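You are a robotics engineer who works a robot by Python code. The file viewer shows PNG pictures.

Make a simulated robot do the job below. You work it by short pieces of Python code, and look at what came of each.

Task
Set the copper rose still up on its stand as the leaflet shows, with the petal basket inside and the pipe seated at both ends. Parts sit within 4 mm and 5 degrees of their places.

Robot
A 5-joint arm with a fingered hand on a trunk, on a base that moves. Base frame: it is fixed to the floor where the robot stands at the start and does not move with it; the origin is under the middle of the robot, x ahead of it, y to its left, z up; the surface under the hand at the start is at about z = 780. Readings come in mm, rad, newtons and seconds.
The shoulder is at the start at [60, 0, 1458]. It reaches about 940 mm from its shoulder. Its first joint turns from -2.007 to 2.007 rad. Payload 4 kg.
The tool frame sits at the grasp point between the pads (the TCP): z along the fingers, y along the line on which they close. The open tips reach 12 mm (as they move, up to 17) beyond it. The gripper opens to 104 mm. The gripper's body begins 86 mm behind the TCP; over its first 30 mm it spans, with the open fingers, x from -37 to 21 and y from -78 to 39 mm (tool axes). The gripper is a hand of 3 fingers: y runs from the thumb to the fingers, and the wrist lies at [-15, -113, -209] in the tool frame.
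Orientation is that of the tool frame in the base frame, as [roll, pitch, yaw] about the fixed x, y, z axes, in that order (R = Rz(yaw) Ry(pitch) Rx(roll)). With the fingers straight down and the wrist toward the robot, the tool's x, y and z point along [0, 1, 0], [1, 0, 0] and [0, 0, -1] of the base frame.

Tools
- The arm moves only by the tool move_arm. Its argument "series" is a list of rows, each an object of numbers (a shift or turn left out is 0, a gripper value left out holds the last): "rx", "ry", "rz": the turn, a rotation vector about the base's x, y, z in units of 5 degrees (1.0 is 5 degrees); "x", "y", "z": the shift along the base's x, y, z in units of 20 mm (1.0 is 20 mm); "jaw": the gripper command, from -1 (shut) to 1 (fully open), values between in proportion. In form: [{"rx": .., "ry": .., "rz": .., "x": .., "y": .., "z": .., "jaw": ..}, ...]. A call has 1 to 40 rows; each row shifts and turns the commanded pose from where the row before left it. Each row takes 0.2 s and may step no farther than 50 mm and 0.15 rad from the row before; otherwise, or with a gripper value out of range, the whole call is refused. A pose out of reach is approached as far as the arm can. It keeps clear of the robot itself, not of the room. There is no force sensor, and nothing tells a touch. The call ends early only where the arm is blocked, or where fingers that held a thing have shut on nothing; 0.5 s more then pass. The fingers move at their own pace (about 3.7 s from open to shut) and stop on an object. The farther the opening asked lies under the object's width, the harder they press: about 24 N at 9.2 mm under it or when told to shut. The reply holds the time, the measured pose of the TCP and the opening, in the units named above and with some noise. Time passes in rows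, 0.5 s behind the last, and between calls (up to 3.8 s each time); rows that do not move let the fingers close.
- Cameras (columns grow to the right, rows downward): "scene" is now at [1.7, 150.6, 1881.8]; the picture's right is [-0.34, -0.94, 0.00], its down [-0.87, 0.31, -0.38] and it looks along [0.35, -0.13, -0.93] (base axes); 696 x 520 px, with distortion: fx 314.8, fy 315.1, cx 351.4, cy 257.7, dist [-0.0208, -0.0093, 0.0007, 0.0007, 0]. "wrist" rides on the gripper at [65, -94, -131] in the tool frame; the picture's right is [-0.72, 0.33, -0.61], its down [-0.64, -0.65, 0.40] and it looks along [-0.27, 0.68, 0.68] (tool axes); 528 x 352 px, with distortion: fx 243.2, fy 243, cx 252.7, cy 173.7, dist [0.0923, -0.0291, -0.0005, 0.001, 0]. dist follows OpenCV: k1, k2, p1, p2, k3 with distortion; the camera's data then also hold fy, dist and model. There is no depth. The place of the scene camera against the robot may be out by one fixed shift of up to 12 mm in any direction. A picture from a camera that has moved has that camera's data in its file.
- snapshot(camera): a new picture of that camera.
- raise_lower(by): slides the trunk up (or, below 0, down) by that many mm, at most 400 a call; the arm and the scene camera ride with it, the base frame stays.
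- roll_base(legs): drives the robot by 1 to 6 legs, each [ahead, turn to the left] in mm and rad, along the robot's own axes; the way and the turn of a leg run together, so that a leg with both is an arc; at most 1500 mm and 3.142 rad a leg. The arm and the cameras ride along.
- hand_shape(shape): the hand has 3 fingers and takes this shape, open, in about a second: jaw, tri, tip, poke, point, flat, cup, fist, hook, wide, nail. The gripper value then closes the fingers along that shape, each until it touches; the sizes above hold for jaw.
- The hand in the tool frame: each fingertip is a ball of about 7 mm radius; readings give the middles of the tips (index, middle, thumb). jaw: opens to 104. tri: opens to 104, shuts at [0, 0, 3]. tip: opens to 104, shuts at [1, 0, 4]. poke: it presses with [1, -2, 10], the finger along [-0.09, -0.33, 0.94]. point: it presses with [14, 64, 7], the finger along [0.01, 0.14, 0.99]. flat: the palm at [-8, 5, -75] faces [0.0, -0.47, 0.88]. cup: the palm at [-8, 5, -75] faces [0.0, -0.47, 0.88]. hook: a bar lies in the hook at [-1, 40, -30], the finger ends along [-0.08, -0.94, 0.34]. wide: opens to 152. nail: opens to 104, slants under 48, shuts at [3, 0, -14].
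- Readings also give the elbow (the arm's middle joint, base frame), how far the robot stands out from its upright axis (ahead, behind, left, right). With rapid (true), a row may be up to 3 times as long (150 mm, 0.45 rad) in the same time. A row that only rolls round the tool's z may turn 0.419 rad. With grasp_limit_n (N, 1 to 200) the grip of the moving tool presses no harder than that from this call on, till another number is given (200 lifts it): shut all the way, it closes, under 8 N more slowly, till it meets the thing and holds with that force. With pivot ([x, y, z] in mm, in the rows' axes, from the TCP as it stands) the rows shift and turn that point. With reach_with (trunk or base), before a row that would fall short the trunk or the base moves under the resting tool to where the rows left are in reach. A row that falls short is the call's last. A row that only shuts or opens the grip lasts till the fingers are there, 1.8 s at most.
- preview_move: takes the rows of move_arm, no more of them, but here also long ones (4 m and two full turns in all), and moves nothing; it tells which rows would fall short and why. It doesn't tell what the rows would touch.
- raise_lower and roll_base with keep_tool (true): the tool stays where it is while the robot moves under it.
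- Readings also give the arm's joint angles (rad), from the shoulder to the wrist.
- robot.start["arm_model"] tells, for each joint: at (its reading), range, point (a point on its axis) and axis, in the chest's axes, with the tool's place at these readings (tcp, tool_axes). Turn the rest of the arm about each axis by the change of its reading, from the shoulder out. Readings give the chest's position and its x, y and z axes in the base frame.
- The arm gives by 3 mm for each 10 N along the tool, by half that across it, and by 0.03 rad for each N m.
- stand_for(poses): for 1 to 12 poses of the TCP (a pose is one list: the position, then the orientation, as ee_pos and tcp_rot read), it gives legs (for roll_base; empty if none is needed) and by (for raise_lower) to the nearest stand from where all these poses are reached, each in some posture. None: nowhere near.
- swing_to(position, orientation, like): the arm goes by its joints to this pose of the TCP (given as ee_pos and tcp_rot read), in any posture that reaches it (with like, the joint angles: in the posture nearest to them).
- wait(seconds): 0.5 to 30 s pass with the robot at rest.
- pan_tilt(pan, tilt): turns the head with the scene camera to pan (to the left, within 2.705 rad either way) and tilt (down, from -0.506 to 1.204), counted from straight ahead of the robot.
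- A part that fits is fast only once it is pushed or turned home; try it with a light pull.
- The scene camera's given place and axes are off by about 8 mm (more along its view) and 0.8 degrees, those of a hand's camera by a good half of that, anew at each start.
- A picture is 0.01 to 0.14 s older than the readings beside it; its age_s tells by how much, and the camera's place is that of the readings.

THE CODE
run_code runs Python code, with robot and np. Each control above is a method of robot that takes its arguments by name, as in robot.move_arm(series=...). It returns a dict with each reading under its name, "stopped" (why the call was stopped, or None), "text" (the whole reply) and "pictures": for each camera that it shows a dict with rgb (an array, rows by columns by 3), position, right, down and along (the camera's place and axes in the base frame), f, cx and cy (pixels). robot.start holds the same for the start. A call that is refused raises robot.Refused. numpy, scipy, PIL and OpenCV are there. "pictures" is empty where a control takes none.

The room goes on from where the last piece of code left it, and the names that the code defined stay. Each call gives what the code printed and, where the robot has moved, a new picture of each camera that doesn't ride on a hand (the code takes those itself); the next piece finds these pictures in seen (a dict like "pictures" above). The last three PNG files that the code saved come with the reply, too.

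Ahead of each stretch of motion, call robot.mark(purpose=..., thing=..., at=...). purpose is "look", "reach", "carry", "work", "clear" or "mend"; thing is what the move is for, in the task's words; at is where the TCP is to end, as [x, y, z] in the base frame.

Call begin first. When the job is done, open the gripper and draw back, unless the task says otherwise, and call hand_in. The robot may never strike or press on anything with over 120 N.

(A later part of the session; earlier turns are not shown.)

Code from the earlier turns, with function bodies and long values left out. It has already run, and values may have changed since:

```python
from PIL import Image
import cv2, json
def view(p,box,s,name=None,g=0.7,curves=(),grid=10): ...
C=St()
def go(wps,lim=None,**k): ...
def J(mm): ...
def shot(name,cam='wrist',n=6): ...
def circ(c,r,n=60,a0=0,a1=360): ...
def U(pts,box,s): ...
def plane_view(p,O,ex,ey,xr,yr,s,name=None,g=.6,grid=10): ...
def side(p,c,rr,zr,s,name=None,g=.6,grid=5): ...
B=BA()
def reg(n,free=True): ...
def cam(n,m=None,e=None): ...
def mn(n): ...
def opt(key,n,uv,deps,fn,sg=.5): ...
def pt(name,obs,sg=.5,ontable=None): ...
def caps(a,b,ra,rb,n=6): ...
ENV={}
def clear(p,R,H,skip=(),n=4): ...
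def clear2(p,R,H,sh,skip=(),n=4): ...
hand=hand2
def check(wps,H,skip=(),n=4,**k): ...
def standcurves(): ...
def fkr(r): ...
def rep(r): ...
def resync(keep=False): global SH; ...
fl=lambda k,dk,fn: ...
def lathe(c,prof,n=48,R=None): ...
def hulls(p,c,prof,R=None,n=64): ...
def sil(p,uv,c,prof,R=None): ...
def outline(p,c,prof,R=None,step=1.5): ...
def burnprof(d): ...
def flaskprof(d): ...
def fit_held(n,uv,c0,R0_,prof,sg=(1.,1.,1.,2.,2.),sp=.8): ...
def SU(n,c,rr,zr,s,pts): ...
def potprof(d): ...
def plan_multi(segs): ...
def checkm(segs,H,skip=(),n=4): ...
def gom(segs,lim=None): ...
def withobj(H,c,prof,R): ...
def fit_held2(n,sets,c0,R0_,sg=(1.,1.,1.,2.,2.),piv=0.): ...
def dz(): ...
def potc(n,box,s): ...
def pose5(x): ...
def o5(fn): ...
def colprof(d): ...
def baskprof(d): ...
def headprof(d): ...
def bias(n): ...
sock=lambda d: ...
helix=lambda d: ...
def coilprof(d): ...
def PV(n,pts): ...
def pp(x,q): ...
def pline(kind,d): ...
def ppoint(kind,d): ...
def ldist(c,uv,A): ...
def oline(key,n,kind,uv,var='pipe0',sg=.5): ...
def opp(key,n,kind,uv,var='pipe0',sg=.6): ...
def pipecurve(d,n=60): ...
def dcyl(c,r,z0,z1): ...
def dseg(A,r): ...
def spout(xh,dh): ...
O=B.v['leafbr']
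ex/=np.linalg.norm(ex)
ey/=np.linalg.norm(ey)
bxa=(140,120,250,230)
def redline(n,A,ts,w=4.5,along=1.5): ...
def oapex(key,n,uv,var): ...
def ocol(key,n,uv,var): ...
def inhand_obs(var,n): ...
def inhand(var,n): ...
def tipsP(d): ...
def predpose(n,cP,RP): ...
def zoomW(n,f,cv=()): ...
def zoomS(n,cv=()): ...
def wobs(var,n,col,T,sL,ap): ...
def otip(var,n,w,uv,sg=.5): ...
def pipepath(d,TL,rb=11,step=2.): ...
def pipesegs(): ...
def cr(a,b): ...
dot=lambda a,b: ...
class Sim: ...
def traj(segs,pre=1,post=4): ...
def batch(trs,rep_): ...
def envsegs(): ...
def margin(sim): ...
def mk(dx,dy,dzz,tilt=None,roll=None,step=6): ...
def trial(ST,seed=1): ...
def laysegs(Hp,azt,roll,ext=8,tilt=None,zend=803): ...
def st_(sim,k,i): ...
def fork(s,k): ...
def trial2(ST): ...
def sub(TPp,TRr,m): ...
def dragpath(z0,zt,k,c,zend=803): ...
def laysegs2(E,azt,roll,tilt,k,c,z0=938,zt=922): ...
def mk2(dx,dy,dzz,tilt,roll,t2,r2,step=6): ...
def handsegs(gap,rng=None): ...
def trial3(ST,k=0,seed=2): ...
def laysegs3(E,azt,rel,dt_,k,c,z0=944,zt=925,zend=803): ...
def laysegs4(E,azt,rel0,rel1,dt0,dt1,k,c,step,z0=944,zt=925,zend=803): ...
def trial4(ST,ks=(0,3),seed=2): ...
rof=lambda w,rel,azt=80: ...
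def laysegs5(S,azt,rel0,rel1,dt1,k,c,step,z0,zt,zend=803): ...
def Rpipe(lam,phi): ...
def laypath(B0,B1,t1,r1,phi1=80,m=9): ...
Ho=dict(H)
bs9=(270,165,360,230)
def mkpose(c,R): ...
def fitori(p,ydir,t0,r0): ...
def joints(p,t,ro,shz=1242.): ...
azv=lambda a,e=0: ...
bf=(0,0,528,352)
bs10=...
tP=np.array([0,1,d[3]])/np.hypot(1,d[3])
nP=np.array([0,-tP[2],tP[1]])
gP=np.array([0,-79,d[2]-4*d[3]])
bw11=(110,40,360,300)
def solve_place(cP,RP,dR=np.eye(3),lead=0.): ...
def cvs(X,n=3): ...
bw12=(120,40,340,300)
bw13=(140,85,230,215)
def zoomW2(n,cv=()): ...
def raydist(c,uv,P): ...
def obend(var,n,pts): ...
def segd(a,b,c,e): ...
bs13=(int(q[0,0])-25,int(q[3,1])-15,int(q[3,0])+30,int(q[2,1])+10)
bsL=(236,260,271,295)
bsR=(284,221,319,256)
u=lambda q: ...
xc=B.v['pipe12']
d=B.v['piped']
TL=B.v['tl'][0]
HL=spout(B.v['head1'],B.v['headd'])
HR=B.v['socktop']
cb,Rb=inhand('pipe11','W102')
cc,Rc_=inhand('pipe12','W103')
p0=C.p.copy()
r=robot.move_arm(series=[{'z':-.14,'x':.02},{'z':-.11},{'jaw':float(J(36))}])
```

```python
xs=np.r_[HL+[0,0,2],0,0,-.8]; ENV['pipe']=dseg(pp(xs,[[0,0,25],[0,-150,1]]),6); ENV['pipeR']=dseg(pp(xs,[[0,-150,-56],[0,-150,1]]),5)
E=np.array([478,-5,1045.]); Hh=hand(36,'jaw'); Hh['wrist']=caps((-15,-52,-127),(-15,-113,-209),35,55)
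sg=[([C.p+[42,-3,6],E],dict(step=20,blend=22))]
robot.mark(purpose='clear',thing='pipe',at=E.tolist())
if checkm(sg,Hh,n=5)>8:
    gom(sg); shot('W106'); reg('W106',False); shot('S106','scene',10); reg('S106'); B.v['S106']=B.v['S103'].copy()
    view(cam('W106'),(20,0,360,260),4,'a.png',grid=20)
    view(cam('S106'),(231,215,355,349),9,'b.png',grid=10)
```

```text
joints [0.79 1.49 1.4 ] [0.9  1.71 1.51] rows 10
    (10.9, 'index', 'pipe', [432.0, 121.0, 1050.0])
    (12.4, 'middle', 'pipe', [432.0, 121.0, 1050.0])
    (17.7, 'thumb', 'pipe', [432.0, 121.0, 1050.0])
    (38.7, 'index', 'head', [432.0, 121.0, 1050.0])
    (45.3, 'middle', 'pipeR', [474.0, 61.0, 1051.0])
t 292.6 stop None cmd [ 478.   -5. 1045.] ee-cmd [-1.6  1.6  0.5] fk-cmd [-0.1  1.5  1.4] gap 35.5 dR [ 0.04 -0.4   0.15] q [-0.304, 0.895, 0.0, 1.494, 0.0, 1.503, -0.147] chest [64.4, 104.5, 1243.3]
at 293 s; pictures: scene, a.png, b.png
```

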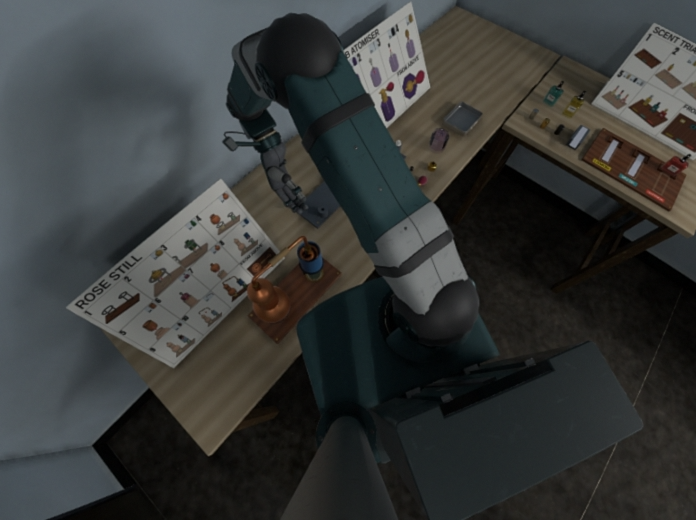

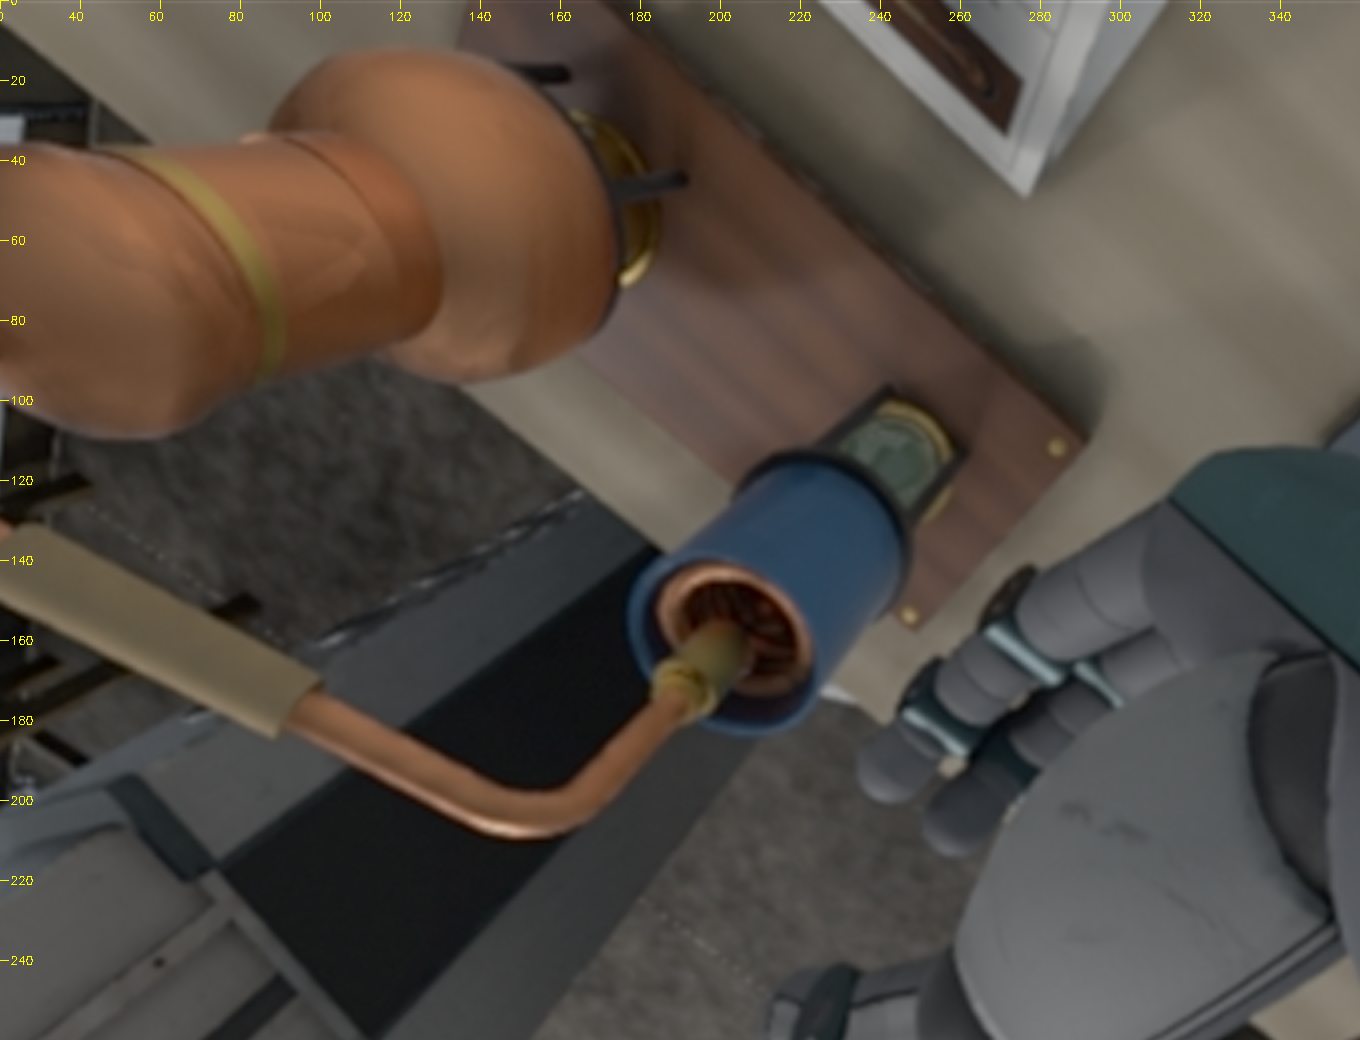

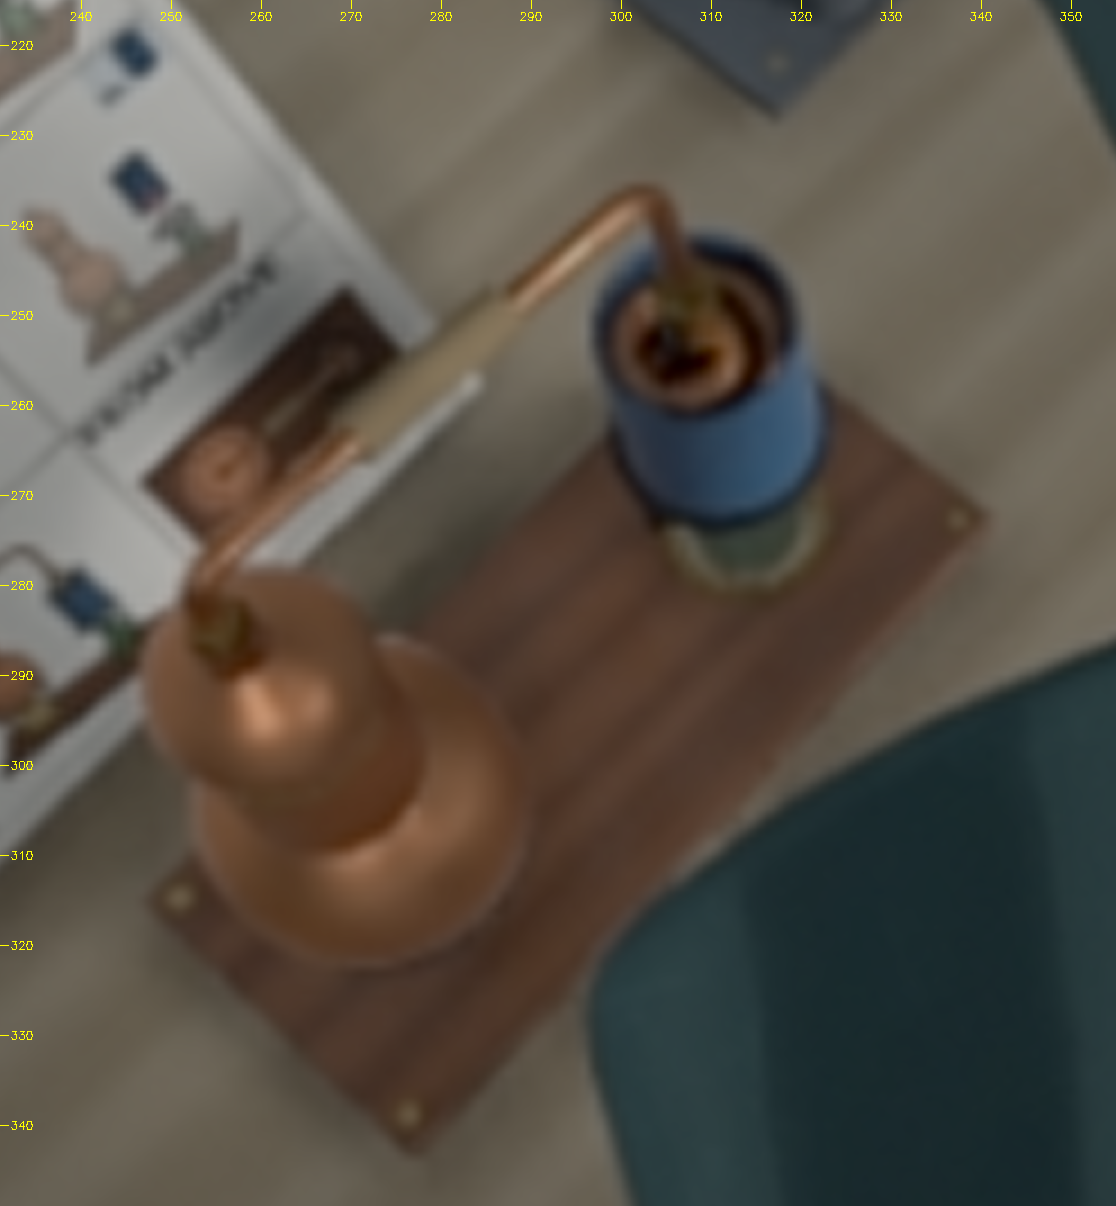

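```python
bq=(20,0,360,260); u=lambda q:U([q],bq,4)[0]
for k,q in dict(sD=(1057,447),sC=(910,615)).items(): pt(k,dict(W106=u(q)),.3)
B.var('pipeF',xs.copy())
oline('pipeF','W106','T',U([(360,740),(430,779),(100,600),(220,665)],bq,4),'pipeF',.5); oline('pipeF','W106','R',U([(615,770),(655,726)],bq,4),'pipeF',.4); opp('pipeF','W106','sR',u((299,709)),'pipeF',.6); opp('pipeF','W106','cR',u((681,695)),'pipeF',.5)
bq2=(231,215,355,349); u=lambda q:U([q],bq2,9)[0]
for k,q in dict(sA=(178,897),sB=(408,1113),sC=(957,519),ps1=(778,62)).items(): pt(k,dict(S106=u(q)),.25)
u=lambda q:U([q],bw13,8)[0]
opp('pipeF','W105','cL',u((293,308)),'pipeF',.3); opp('pipeF','W105','sL',u((557,895)),'pipeF',.4); oline('pipeF','W105','T',U([(285,603),(460,792)],bw13,8),'pipeF',.3)
pt('sB',dict(W105=U([(376,26)],bw12,4)[0]),.4)
# the head is rigid: the foot of the spout ties W105 to W103/W104
pt('spfoot',dict(W101=u((610,120)),W103=u((582,140)),W104=u((497,183)),W105=u((472,200))),.6)
B.solve()
for it in range(2):
    X=B.v['pipeF']; d=B.v['piped']
    oline('pipeF','S106','T',redline('S106',pp(X,pline('T',d)),[.76,.84,.92],3.5),'pipeF',.2); B.solve()
X=B.v['pipeF']; d=B.v['piped']; HL=spout(B.v['head1'],B.v['headd']); HR=B.v['socktop']; PP=pipepath(d,TL)
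print('pipe',X.round(1),'collars',pp(X,[ppoint('cL',d),ppoint('cR',d)]).round(1),'spout',HL.round(1),'socket before',HR.round(1),'stand axes',B.v['L'].round(1),B.v['Rr'].round(1),d.round(1))
bk=B.v['buck1']; cR=pp(X,ppoint('cR',d))
bz=(165,105,260,200)
Image.fromarray(np.hstack([view(cam('W106'),bz,8,None,grid=20,g=.55),view(cam('W106'),bz,8,None,grid=20,g=.55,curves=[pp(X,PP),circ(np.r_[cR[:2],HR[2]],8.2),circ(np.r_[bk[:2]+[-.1,-.4],949.9],29.8),circ(cR,6.2)])])).save('a.png')
cL=pp(X,[0,0,0]); bz=(150,90,215,150)
Image.fromarray(np.hstack([view(cam('W105'),bz,11,None,grid=20),view(cam('W105'),bz,11,None,grid=20,curves=[pp(X,PP),circ(HL,8.2),circ(cL+[0,0,2],6.2),circ(cL-[0,0,2],6.2)])])).save('b.png')
```

```text
pipe [ 420.3  199.2 1034.7   -0.3   -0.7   -1.1] collars [[ 420.3  199.2 1034.7]
 [ 418.1   49.1  979. ]] spout [ 419.5  200.  1030. ] socket before [417.6  49.9 976.1] stand axes [420.7 201. ] [417.8  50.9] [149.8  56.3  12.8   0.2  24.4]
at 293 s; pictures: a.png, b.png
```

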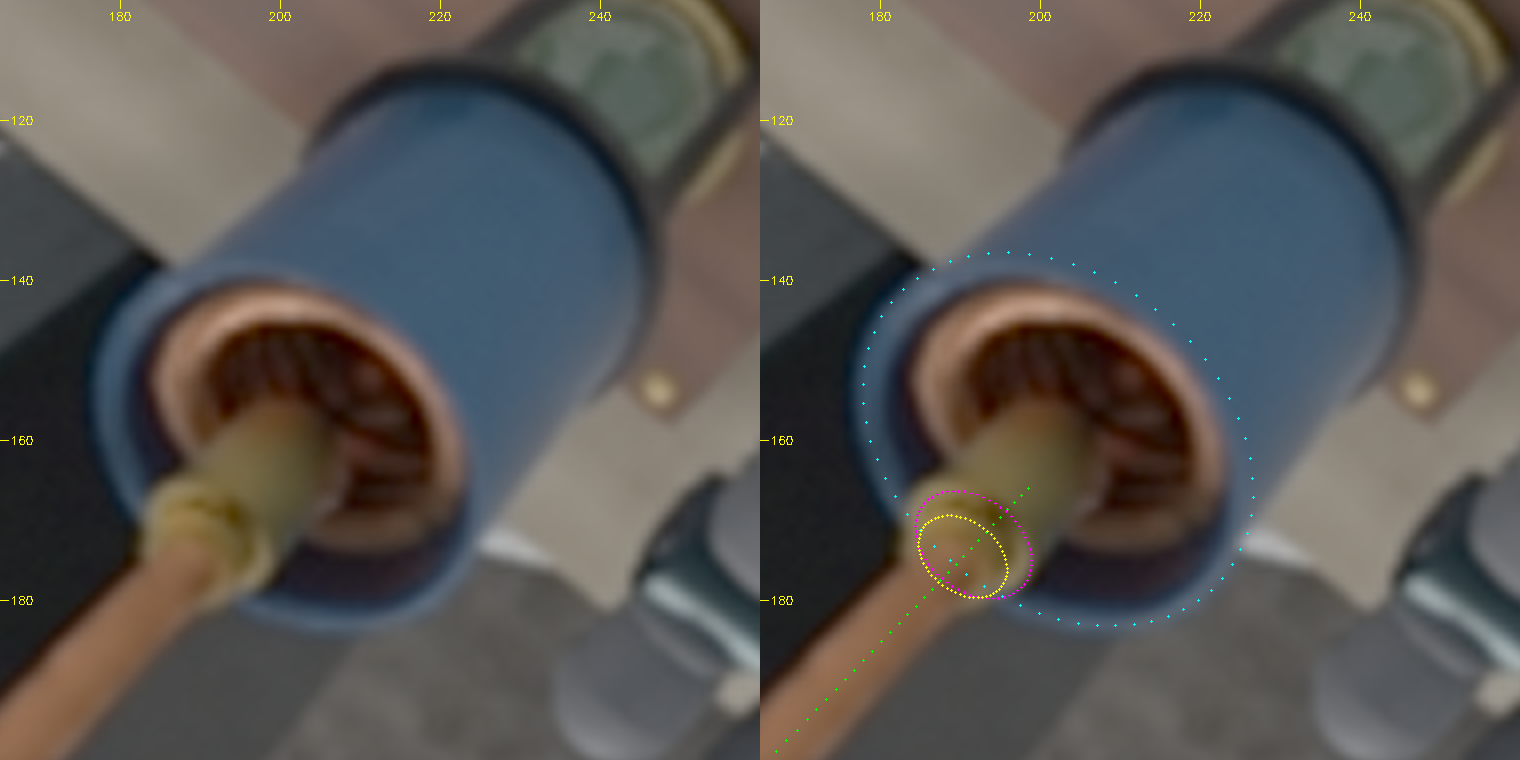

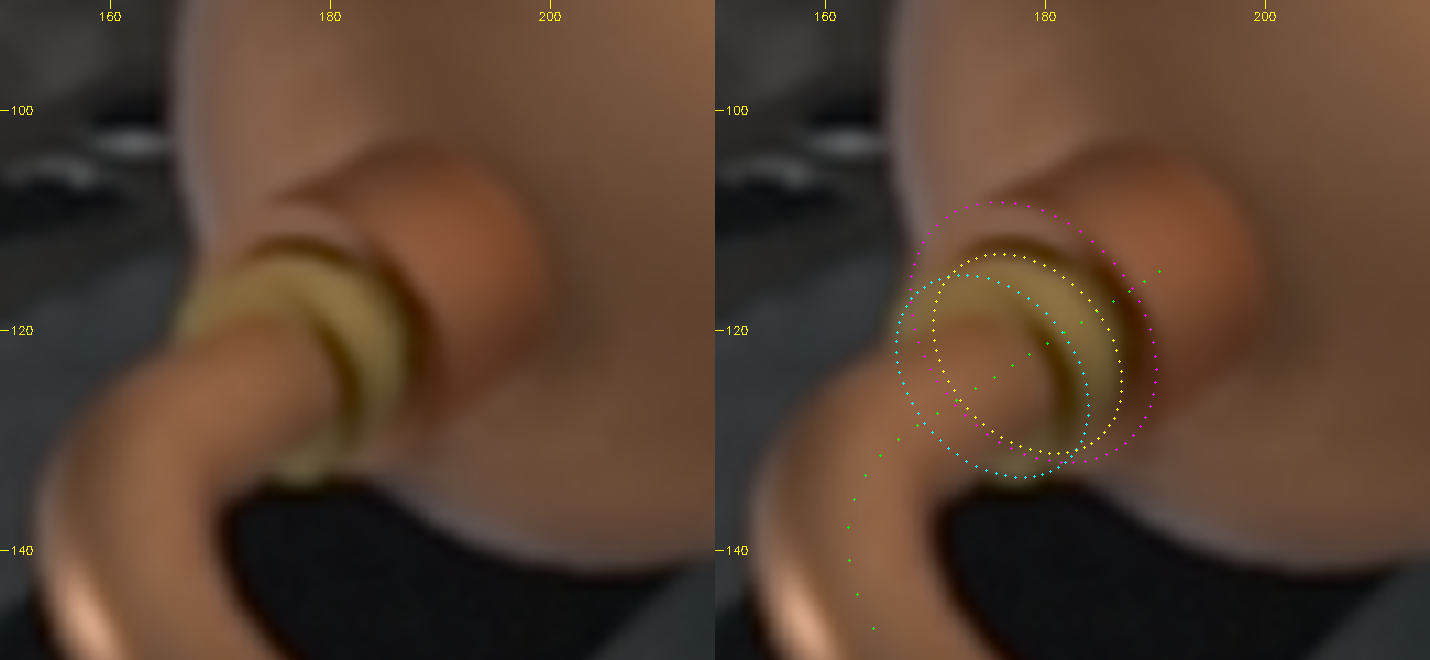

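```python
pt('phL',dict(W93=U([(347,296)],bf,2.5)[0],S91=U([(181,337)],bs9,14)[0],S81=U([(216,468)],(265,150,350,230),12)[0],S93=U([(539,252)],bs10,7)[0],W81=U([(218,228)],bxa,9)[0]),.3)
pt('phR',dict(W93=U([(534,438)],bf,2.5)[0],W94=U([(861,744)],(60,130,340,352),4.5)[0],W96=U([(904,744)],(20,110,360,352),4)[0],W89=U([(524,588)],(60,60,400,352),3.5)[0],W100=U([(832,214)],bw11,4.5)[0],S91=U([(852,323)],bs9,14)[0]),.4)
B.solve(); d=B.v['piped']; X=B.v['pipeF']; HL=spout(B.v['head1'],B.v['headd']); HR=B.v['socktop']
print('posts',B.v['phL'].round(1),B.v['phR'].round(1),'collars in holder',pp(B.v['pipe0'],[ppoint('cL',d),ppoint('cR',d)]).round(1))
print('rims',HL.round(1),HR.round(1),'collars now',pp(X,[ppoint('cL',d),ppoint('cR',d)]).round(1),X[3:].round(1))
a=side(cam('W30'),B.v['coil0'],35,(780,915),6,None,.6,10); b=side(cam('W28'),B.v['coil0'],35,(780,915),6,None,.6,10); Image.fromarray(np.hstack([a,b])).save('a.png')
def stack(names,xr,yr,s=10):
    ims=[plane_view(cam(n_),O,ex,ey,xr,yr,s,None,.7,1000).astype(np.float32) for n_ in names]; g0=ims[0].mean(2); acc=[ims[0]]
    for im in ims[1:]:
        try:
            cc_,M=cv2.findTransformECC(g0,im.mean(2),np.eye(2,3,dtype=np.float32),cv2.MOTION_AFFINE,(3,100,1e-6),None,5)
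            if cc_>.9: acc.append(cv2.warpAffine(im,M,g0.shape[::-1],flags=cv2.INTER_CUBIC+cv2.WARP_INVERSE_MAP,borderMode=cv2.BORDER_REPLICATE))
        except cv2.error: pass
    m=np.mean(acc,0); print(len(acc)); return np.clip((m+1.5*(m-cv2.GaussianBlur(m,(0,0),12)))*1.3,0,255).astype(np.uint8)
Image.fromarray(stack(['W77','W73','W74','W75','W76','W62','W63','W64','W72'],(-200,-115),(-95,-5))).save('b.png')
```

```text
posts [605.6 -87.2 856.2] [ 602.4 -237.4  801.6] collars in holder [[ 605.1  -87.6  862. ]
 [ 601.5 -237.4  805.8]]
rims [ 419.5  199.9 1030. ] [417.6  49.9 976.1] collars now [[ 420.4  199.2 1034.7]
 [ 418.1   49.1  979. ]] [-0.3 -0.7 -1.1]
9
at 293 s; pictures: a.png, b.png
```

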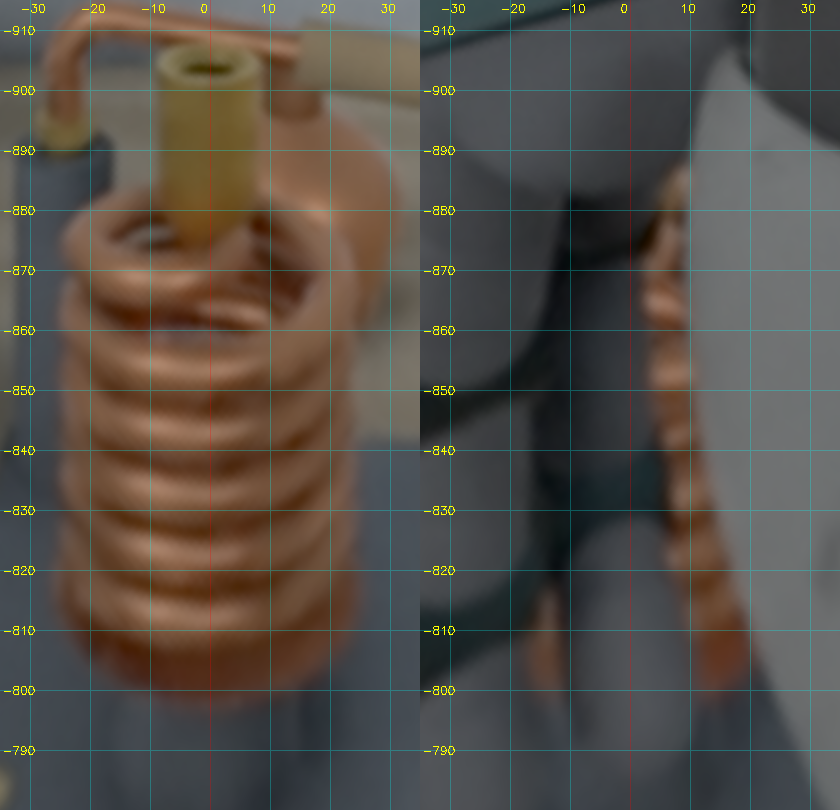

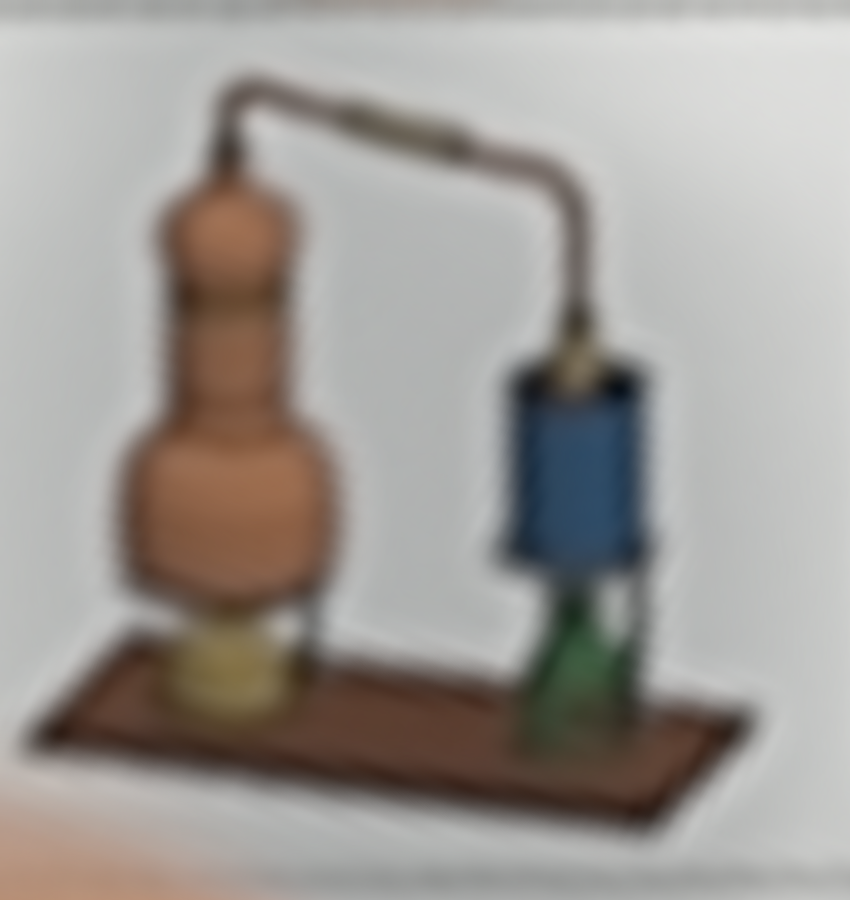

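```python
from PIL import Image
r = robot.snapshot(camera='scene')
Image.fromarray(r['pictures']['scene']['rgb']).resize((1392,1040)).save('final_scene.png')
r2 = robot.snapshot(camera='wrist')
Image.fromarray(r2['pictures']['wrist']['rgb']).resize((1056,704)).save('final_wrist.png')
print(r2['text'])
import inspect
```

```text
taken
(segs, lim=None)
(segs, H, skip=(), n=4)
at 293 s; pictures: final_scene.png, final_wrist.png
```

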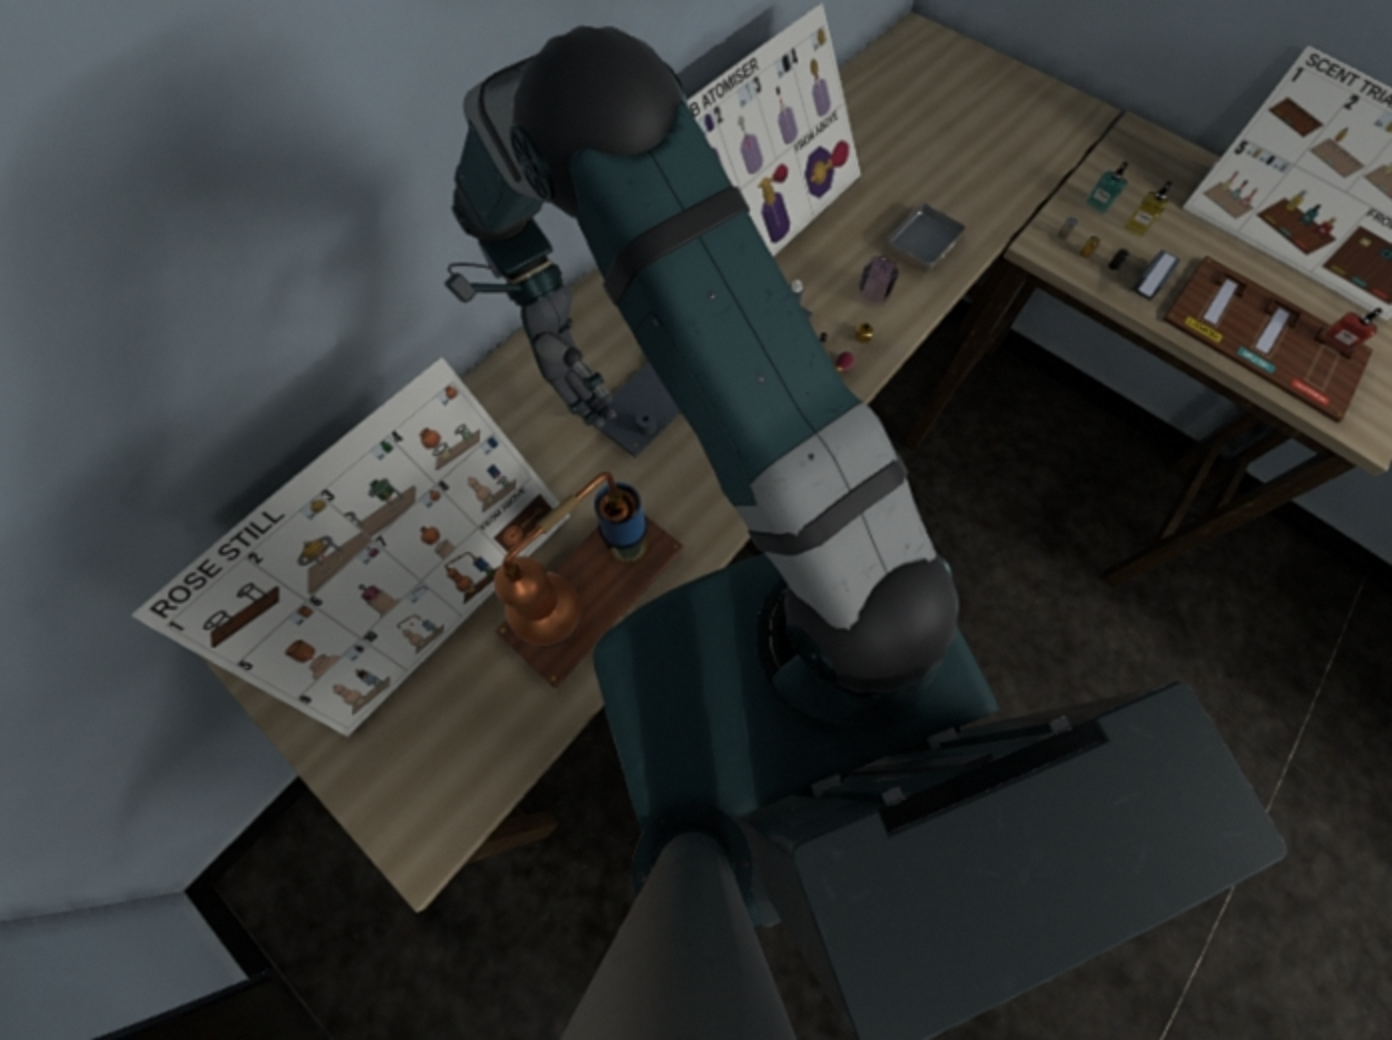

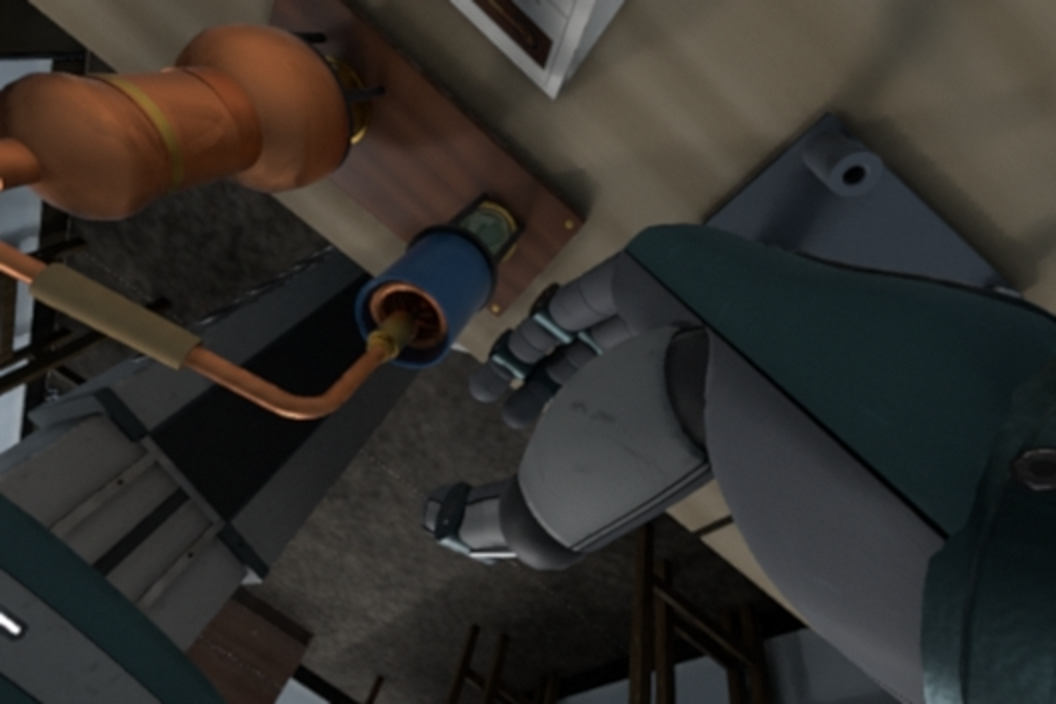

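```python
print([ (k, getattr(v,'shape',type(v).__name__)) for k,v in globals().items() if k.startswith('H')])
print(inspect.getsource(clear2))
print(C.p, C.tilt, C.roll)
segs=[([490,-90,1090],dict(step=24,jaw=1.))]
rows,st=plan_multi(segs)
print(rows)
print(robot.preview_move(series=rows)['text'])
print(C.last['text'] if 'text' in C.last else C.last)
```

```text
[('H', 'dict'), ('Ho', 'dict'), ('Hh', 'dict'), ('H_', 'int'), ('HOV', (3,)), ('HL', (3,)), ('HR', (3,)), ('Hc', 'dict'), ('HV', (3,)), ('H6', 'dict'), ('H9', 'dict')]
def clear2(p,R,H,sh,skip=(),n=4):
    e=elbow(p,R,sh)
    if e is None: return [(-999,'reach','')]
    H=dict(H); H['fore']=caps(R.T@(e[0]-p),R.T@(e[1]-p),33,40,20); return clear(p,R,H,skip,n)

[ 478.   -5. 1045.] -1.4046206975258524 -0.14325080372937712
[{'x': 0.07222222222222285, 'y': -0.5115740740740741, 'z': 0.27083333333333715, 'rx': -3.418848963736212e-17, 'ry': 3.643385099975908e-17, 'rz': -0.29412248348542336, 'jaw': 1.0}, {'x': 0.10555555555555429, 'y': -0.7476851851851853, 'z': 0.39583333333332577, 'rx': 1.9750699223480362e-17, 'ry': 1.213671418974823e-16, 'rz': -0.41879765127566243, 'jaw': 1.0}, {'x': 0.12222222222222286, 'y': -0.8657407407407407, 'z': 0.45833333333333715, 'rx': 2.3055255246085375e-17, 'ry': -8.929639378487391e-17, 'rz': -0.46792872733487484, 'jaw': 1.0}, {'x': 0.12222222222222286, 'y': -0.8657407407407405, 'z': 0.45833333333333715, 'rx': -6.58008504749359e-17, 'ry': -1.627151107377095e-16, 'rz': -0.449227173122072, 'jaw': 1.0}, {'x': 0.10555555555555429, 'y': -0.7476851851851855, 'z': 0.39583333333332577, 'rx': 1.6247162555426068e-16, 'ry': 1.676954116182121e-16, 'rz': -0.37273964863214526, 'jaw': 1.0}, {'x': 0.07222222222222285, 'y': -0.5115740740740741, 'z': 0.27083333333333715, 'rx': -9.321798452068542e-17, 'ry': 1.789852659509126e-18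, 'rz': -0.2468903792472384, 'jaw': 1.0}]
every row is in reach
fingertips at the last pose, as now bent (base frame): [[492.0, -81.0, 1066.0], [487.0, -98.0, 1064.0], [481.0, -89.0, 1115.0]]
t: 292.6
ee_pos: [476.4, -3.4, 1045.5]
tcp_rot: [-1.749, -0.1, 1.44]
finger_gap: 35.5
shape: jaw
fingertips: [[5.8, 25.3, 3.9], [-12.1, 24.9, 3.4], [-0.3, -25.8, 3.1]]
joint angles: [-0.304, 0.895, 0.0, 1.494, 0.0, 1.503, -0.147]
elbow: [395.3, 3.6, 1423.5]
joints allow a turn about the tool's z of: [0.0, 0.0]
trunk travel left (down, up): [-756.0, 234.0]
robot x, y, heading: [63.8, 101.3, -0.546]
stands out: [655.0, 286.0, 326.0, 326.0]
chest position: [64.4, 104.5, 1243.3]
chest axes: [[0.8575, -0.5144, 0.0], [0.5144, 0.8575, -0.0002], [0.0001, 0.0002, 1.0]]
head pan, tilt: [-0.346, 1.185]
at 293 s; pictures: scene
```

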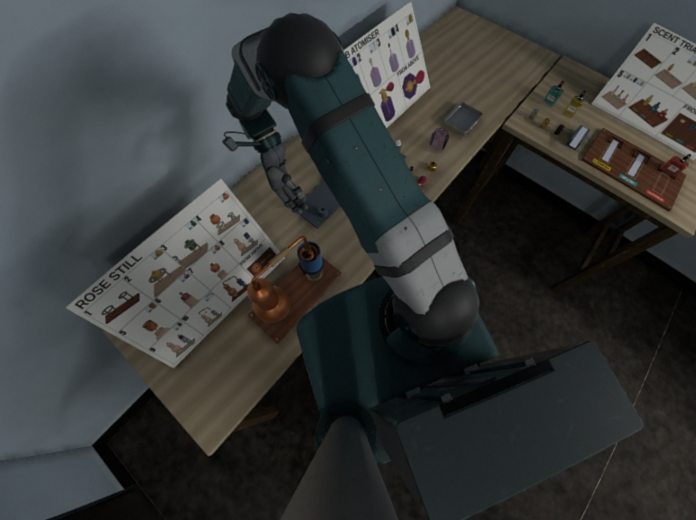

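```python
print(checkm(segs,Ho,n=8))
```

```text
joints [0.9  1.3  1.52] [0.92 1.48 1.68] rows 6
    (41.6, 'obj', 'bucket', [479.0, -9.0, 1047.0])
    (61.4, 'obj', 'coil', [479.0, -9.0, 1047.0])
    (66.0, 'index', 'pipe', [479.0, -9.0, 1047.0])
    (66.1, 'obj', 'pipeR', [479.0, -9.0, 1047.0])
    (67.0, 'index', 'pipeR', [479.0, -9.0, 1047.0])
    (68.8, 'obj', 'pipe', [479.0, -9.0, 1047.0])
    (70.8, 'thumb', 'pipe', [479.0, -9.0, 1047.0])
    (71.8, 'thumb', 'pipeR', [479.0, -9.0, 1047.0])
41.6
at 293 s; pictures: none, as the robot has not moved
```

```python
print(list(ENV.keys()))
Hx={k:v for k,v in Ho.items() if k!='obj'}
print(list(Hx.keys()))
p,t,ro,R=st[-1]
for k,S in Hx.items():
    P=S[:,:3]@R.T+p
    print(k,(P-S[:,3:4]).min(0).round(),(P+S[:,3:4]).max(0).round())
print(clear(p,R,Hx,n=12))
```

```text
['Lring', 'Lrim', 'Lpost39', 'Lpost-41', 'Rrring', 'Rrrim', 'Rrpost39', 'Rrpost-41', 'table', 'board', 'leaf', 'wall', 'burner', 'flask', 'pot', 'col', 'head', 'bucket', 'coil', 'postL', 'postR', 'leaf2', 'plate', 'postC', 'pipe', 'pipeR']
['thumb', 'thenar', 'index', 'middle', 'palm', 'wrist', 'cam']
thumb [ 478. -119. 1090.] [ 537.  -82. 1147.]
thenar [ 514. -130. 1108.] [ 574.  -91. 1148.]
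index [ 483. -117. 1063.] [ 584.  -76. 1090.]
middle [ 477. -138. 1047.] [ 577.  -92. 1088.]
palm [ 552. -162. 1061.] [ 611.  -96. 1181.]
wrist [ 558. -228. 1126.] [ 707. -114. 1285.]
cam [ 599. -123. 1167.] [ 635.  -66. 1229.]
[(138.0, 'wrist', 'wall'), (146.0, 'index', 'pipe'), (147.0, 'index', 'pipeR'), (154.3, 'thumb', 'pipe'), (155.3, 'thumb', 'pipeR'), (156.9, 'middle', 'pipe'), (157.9, 'middle', 'pipeR'), (171.0, 'index', 'coil'), (172.8, 'index', 'bucket'), (175.3, 'middle', 'bucket'), (178.1, 'middle', 'coil'), (182.6, 'thumb', 'coil')]
at 293 s; pictures: none, as the robot has not moved
```

```python
robot.mark(purpose='clear',thing='pipe',at=[490,-90,1090])
r=gom(segs)
print(r['text'])
r = robot.snapshot(camera='scene')
Image.fromarray(r['pictures']['scene']['rgb']).resize((1392,1040)).save('final_scene.png')
r2 = robot.snapshot(camera='wrist')
Image.fromarray(r2['pictures']['wrist']['rgb']).resize((1056,704)).save('final_wrist.png')
```

```text
t 294.1 stop None cmd [ 490.  -90. 1090.] ee-cmd [-1.8  1.2 -0.4] fk-cmd [-0.6  0.8  0.5] gap 103.2 dR [-0.06 -0.82  0.36] q [-0.106, 0.904, 0.0, 1.319, 0.0, 1.663, -0.152] chest [64.3, 104.3, 1243.3]
t: 294.1
ee_pos: [488.2, -88.8, 1089.6]
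tcp_rot: [-1.756, -0.102, 1.248]
finger_gap: 103.2
shape: jaw
fingertips: [[6.4, 58.3, 3.0], [-11.0, 59.6, 4.1], [0.4, -60.9, 2.1]]
joint angles: [-0.106, 0.904, 0.0, 1.319, 0.0, 1.663, -0.152]
elbow: [376.5, -49.2, 1420.8]
joints allow a turn about the tool's z of: [0.0, 0.0]
trunk travel left (down, up): [-756.0, 234.0]
robot x, y, heading: [63.8, 101.3, -0.546]
stands out: [709.0, 286.0, 326.0, 326.0]
chest position: [64.3, 104.3, 1243.3]
chest axes: [[0.8576, -0.5144, 0.0], [0.5144, 0.8576, 0.0], [0.0, 0.0, 1.0]]
head pan, tilt: [-0.346, 1.185]
at 294 s; pictures: scene, final_scene.png, final_wrist.png
```

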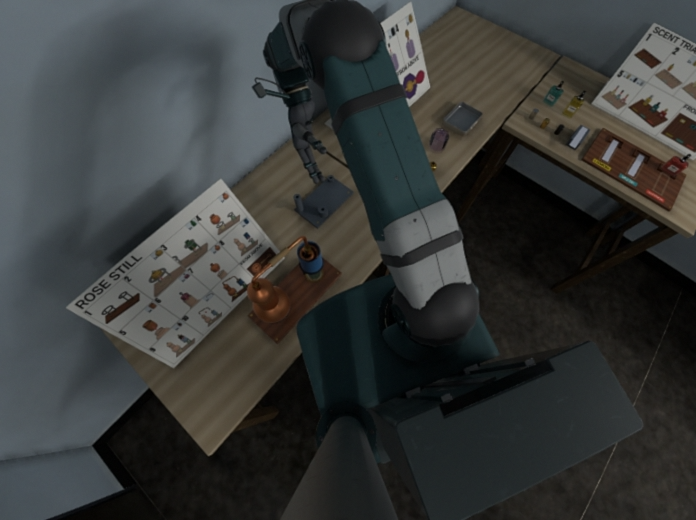

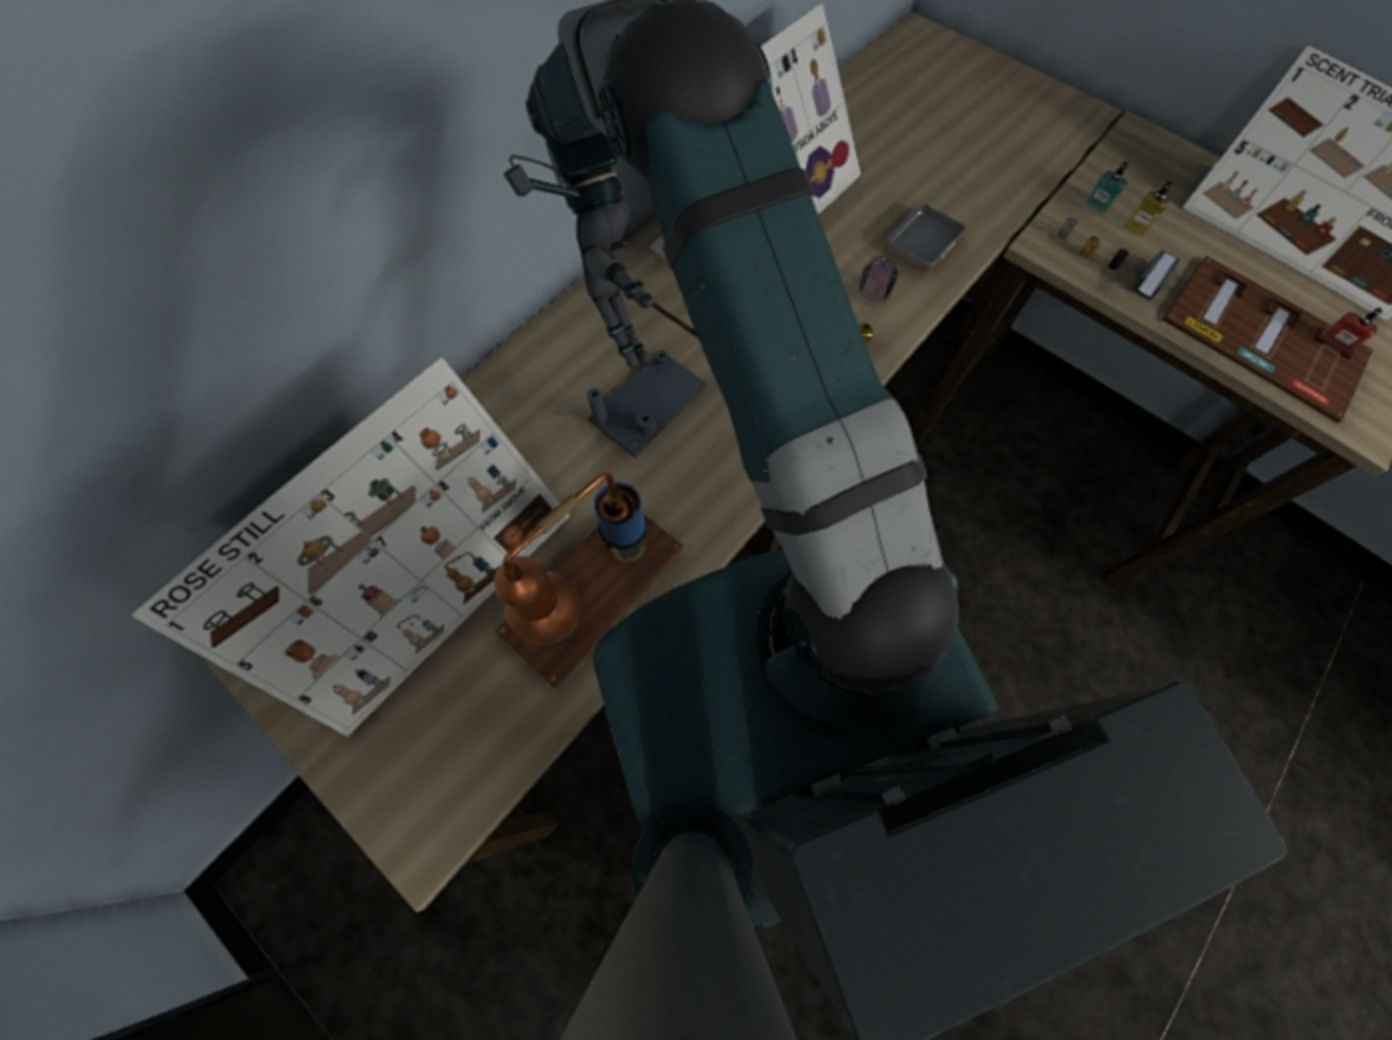

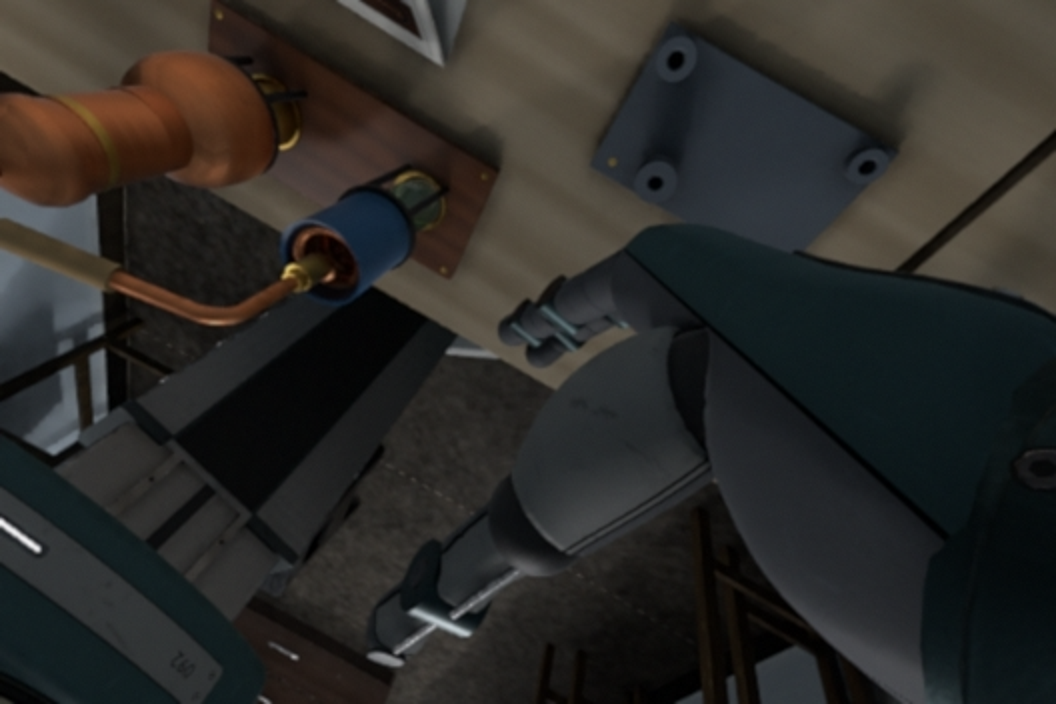

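Request:
hand_in()

```text
Handed in.
```

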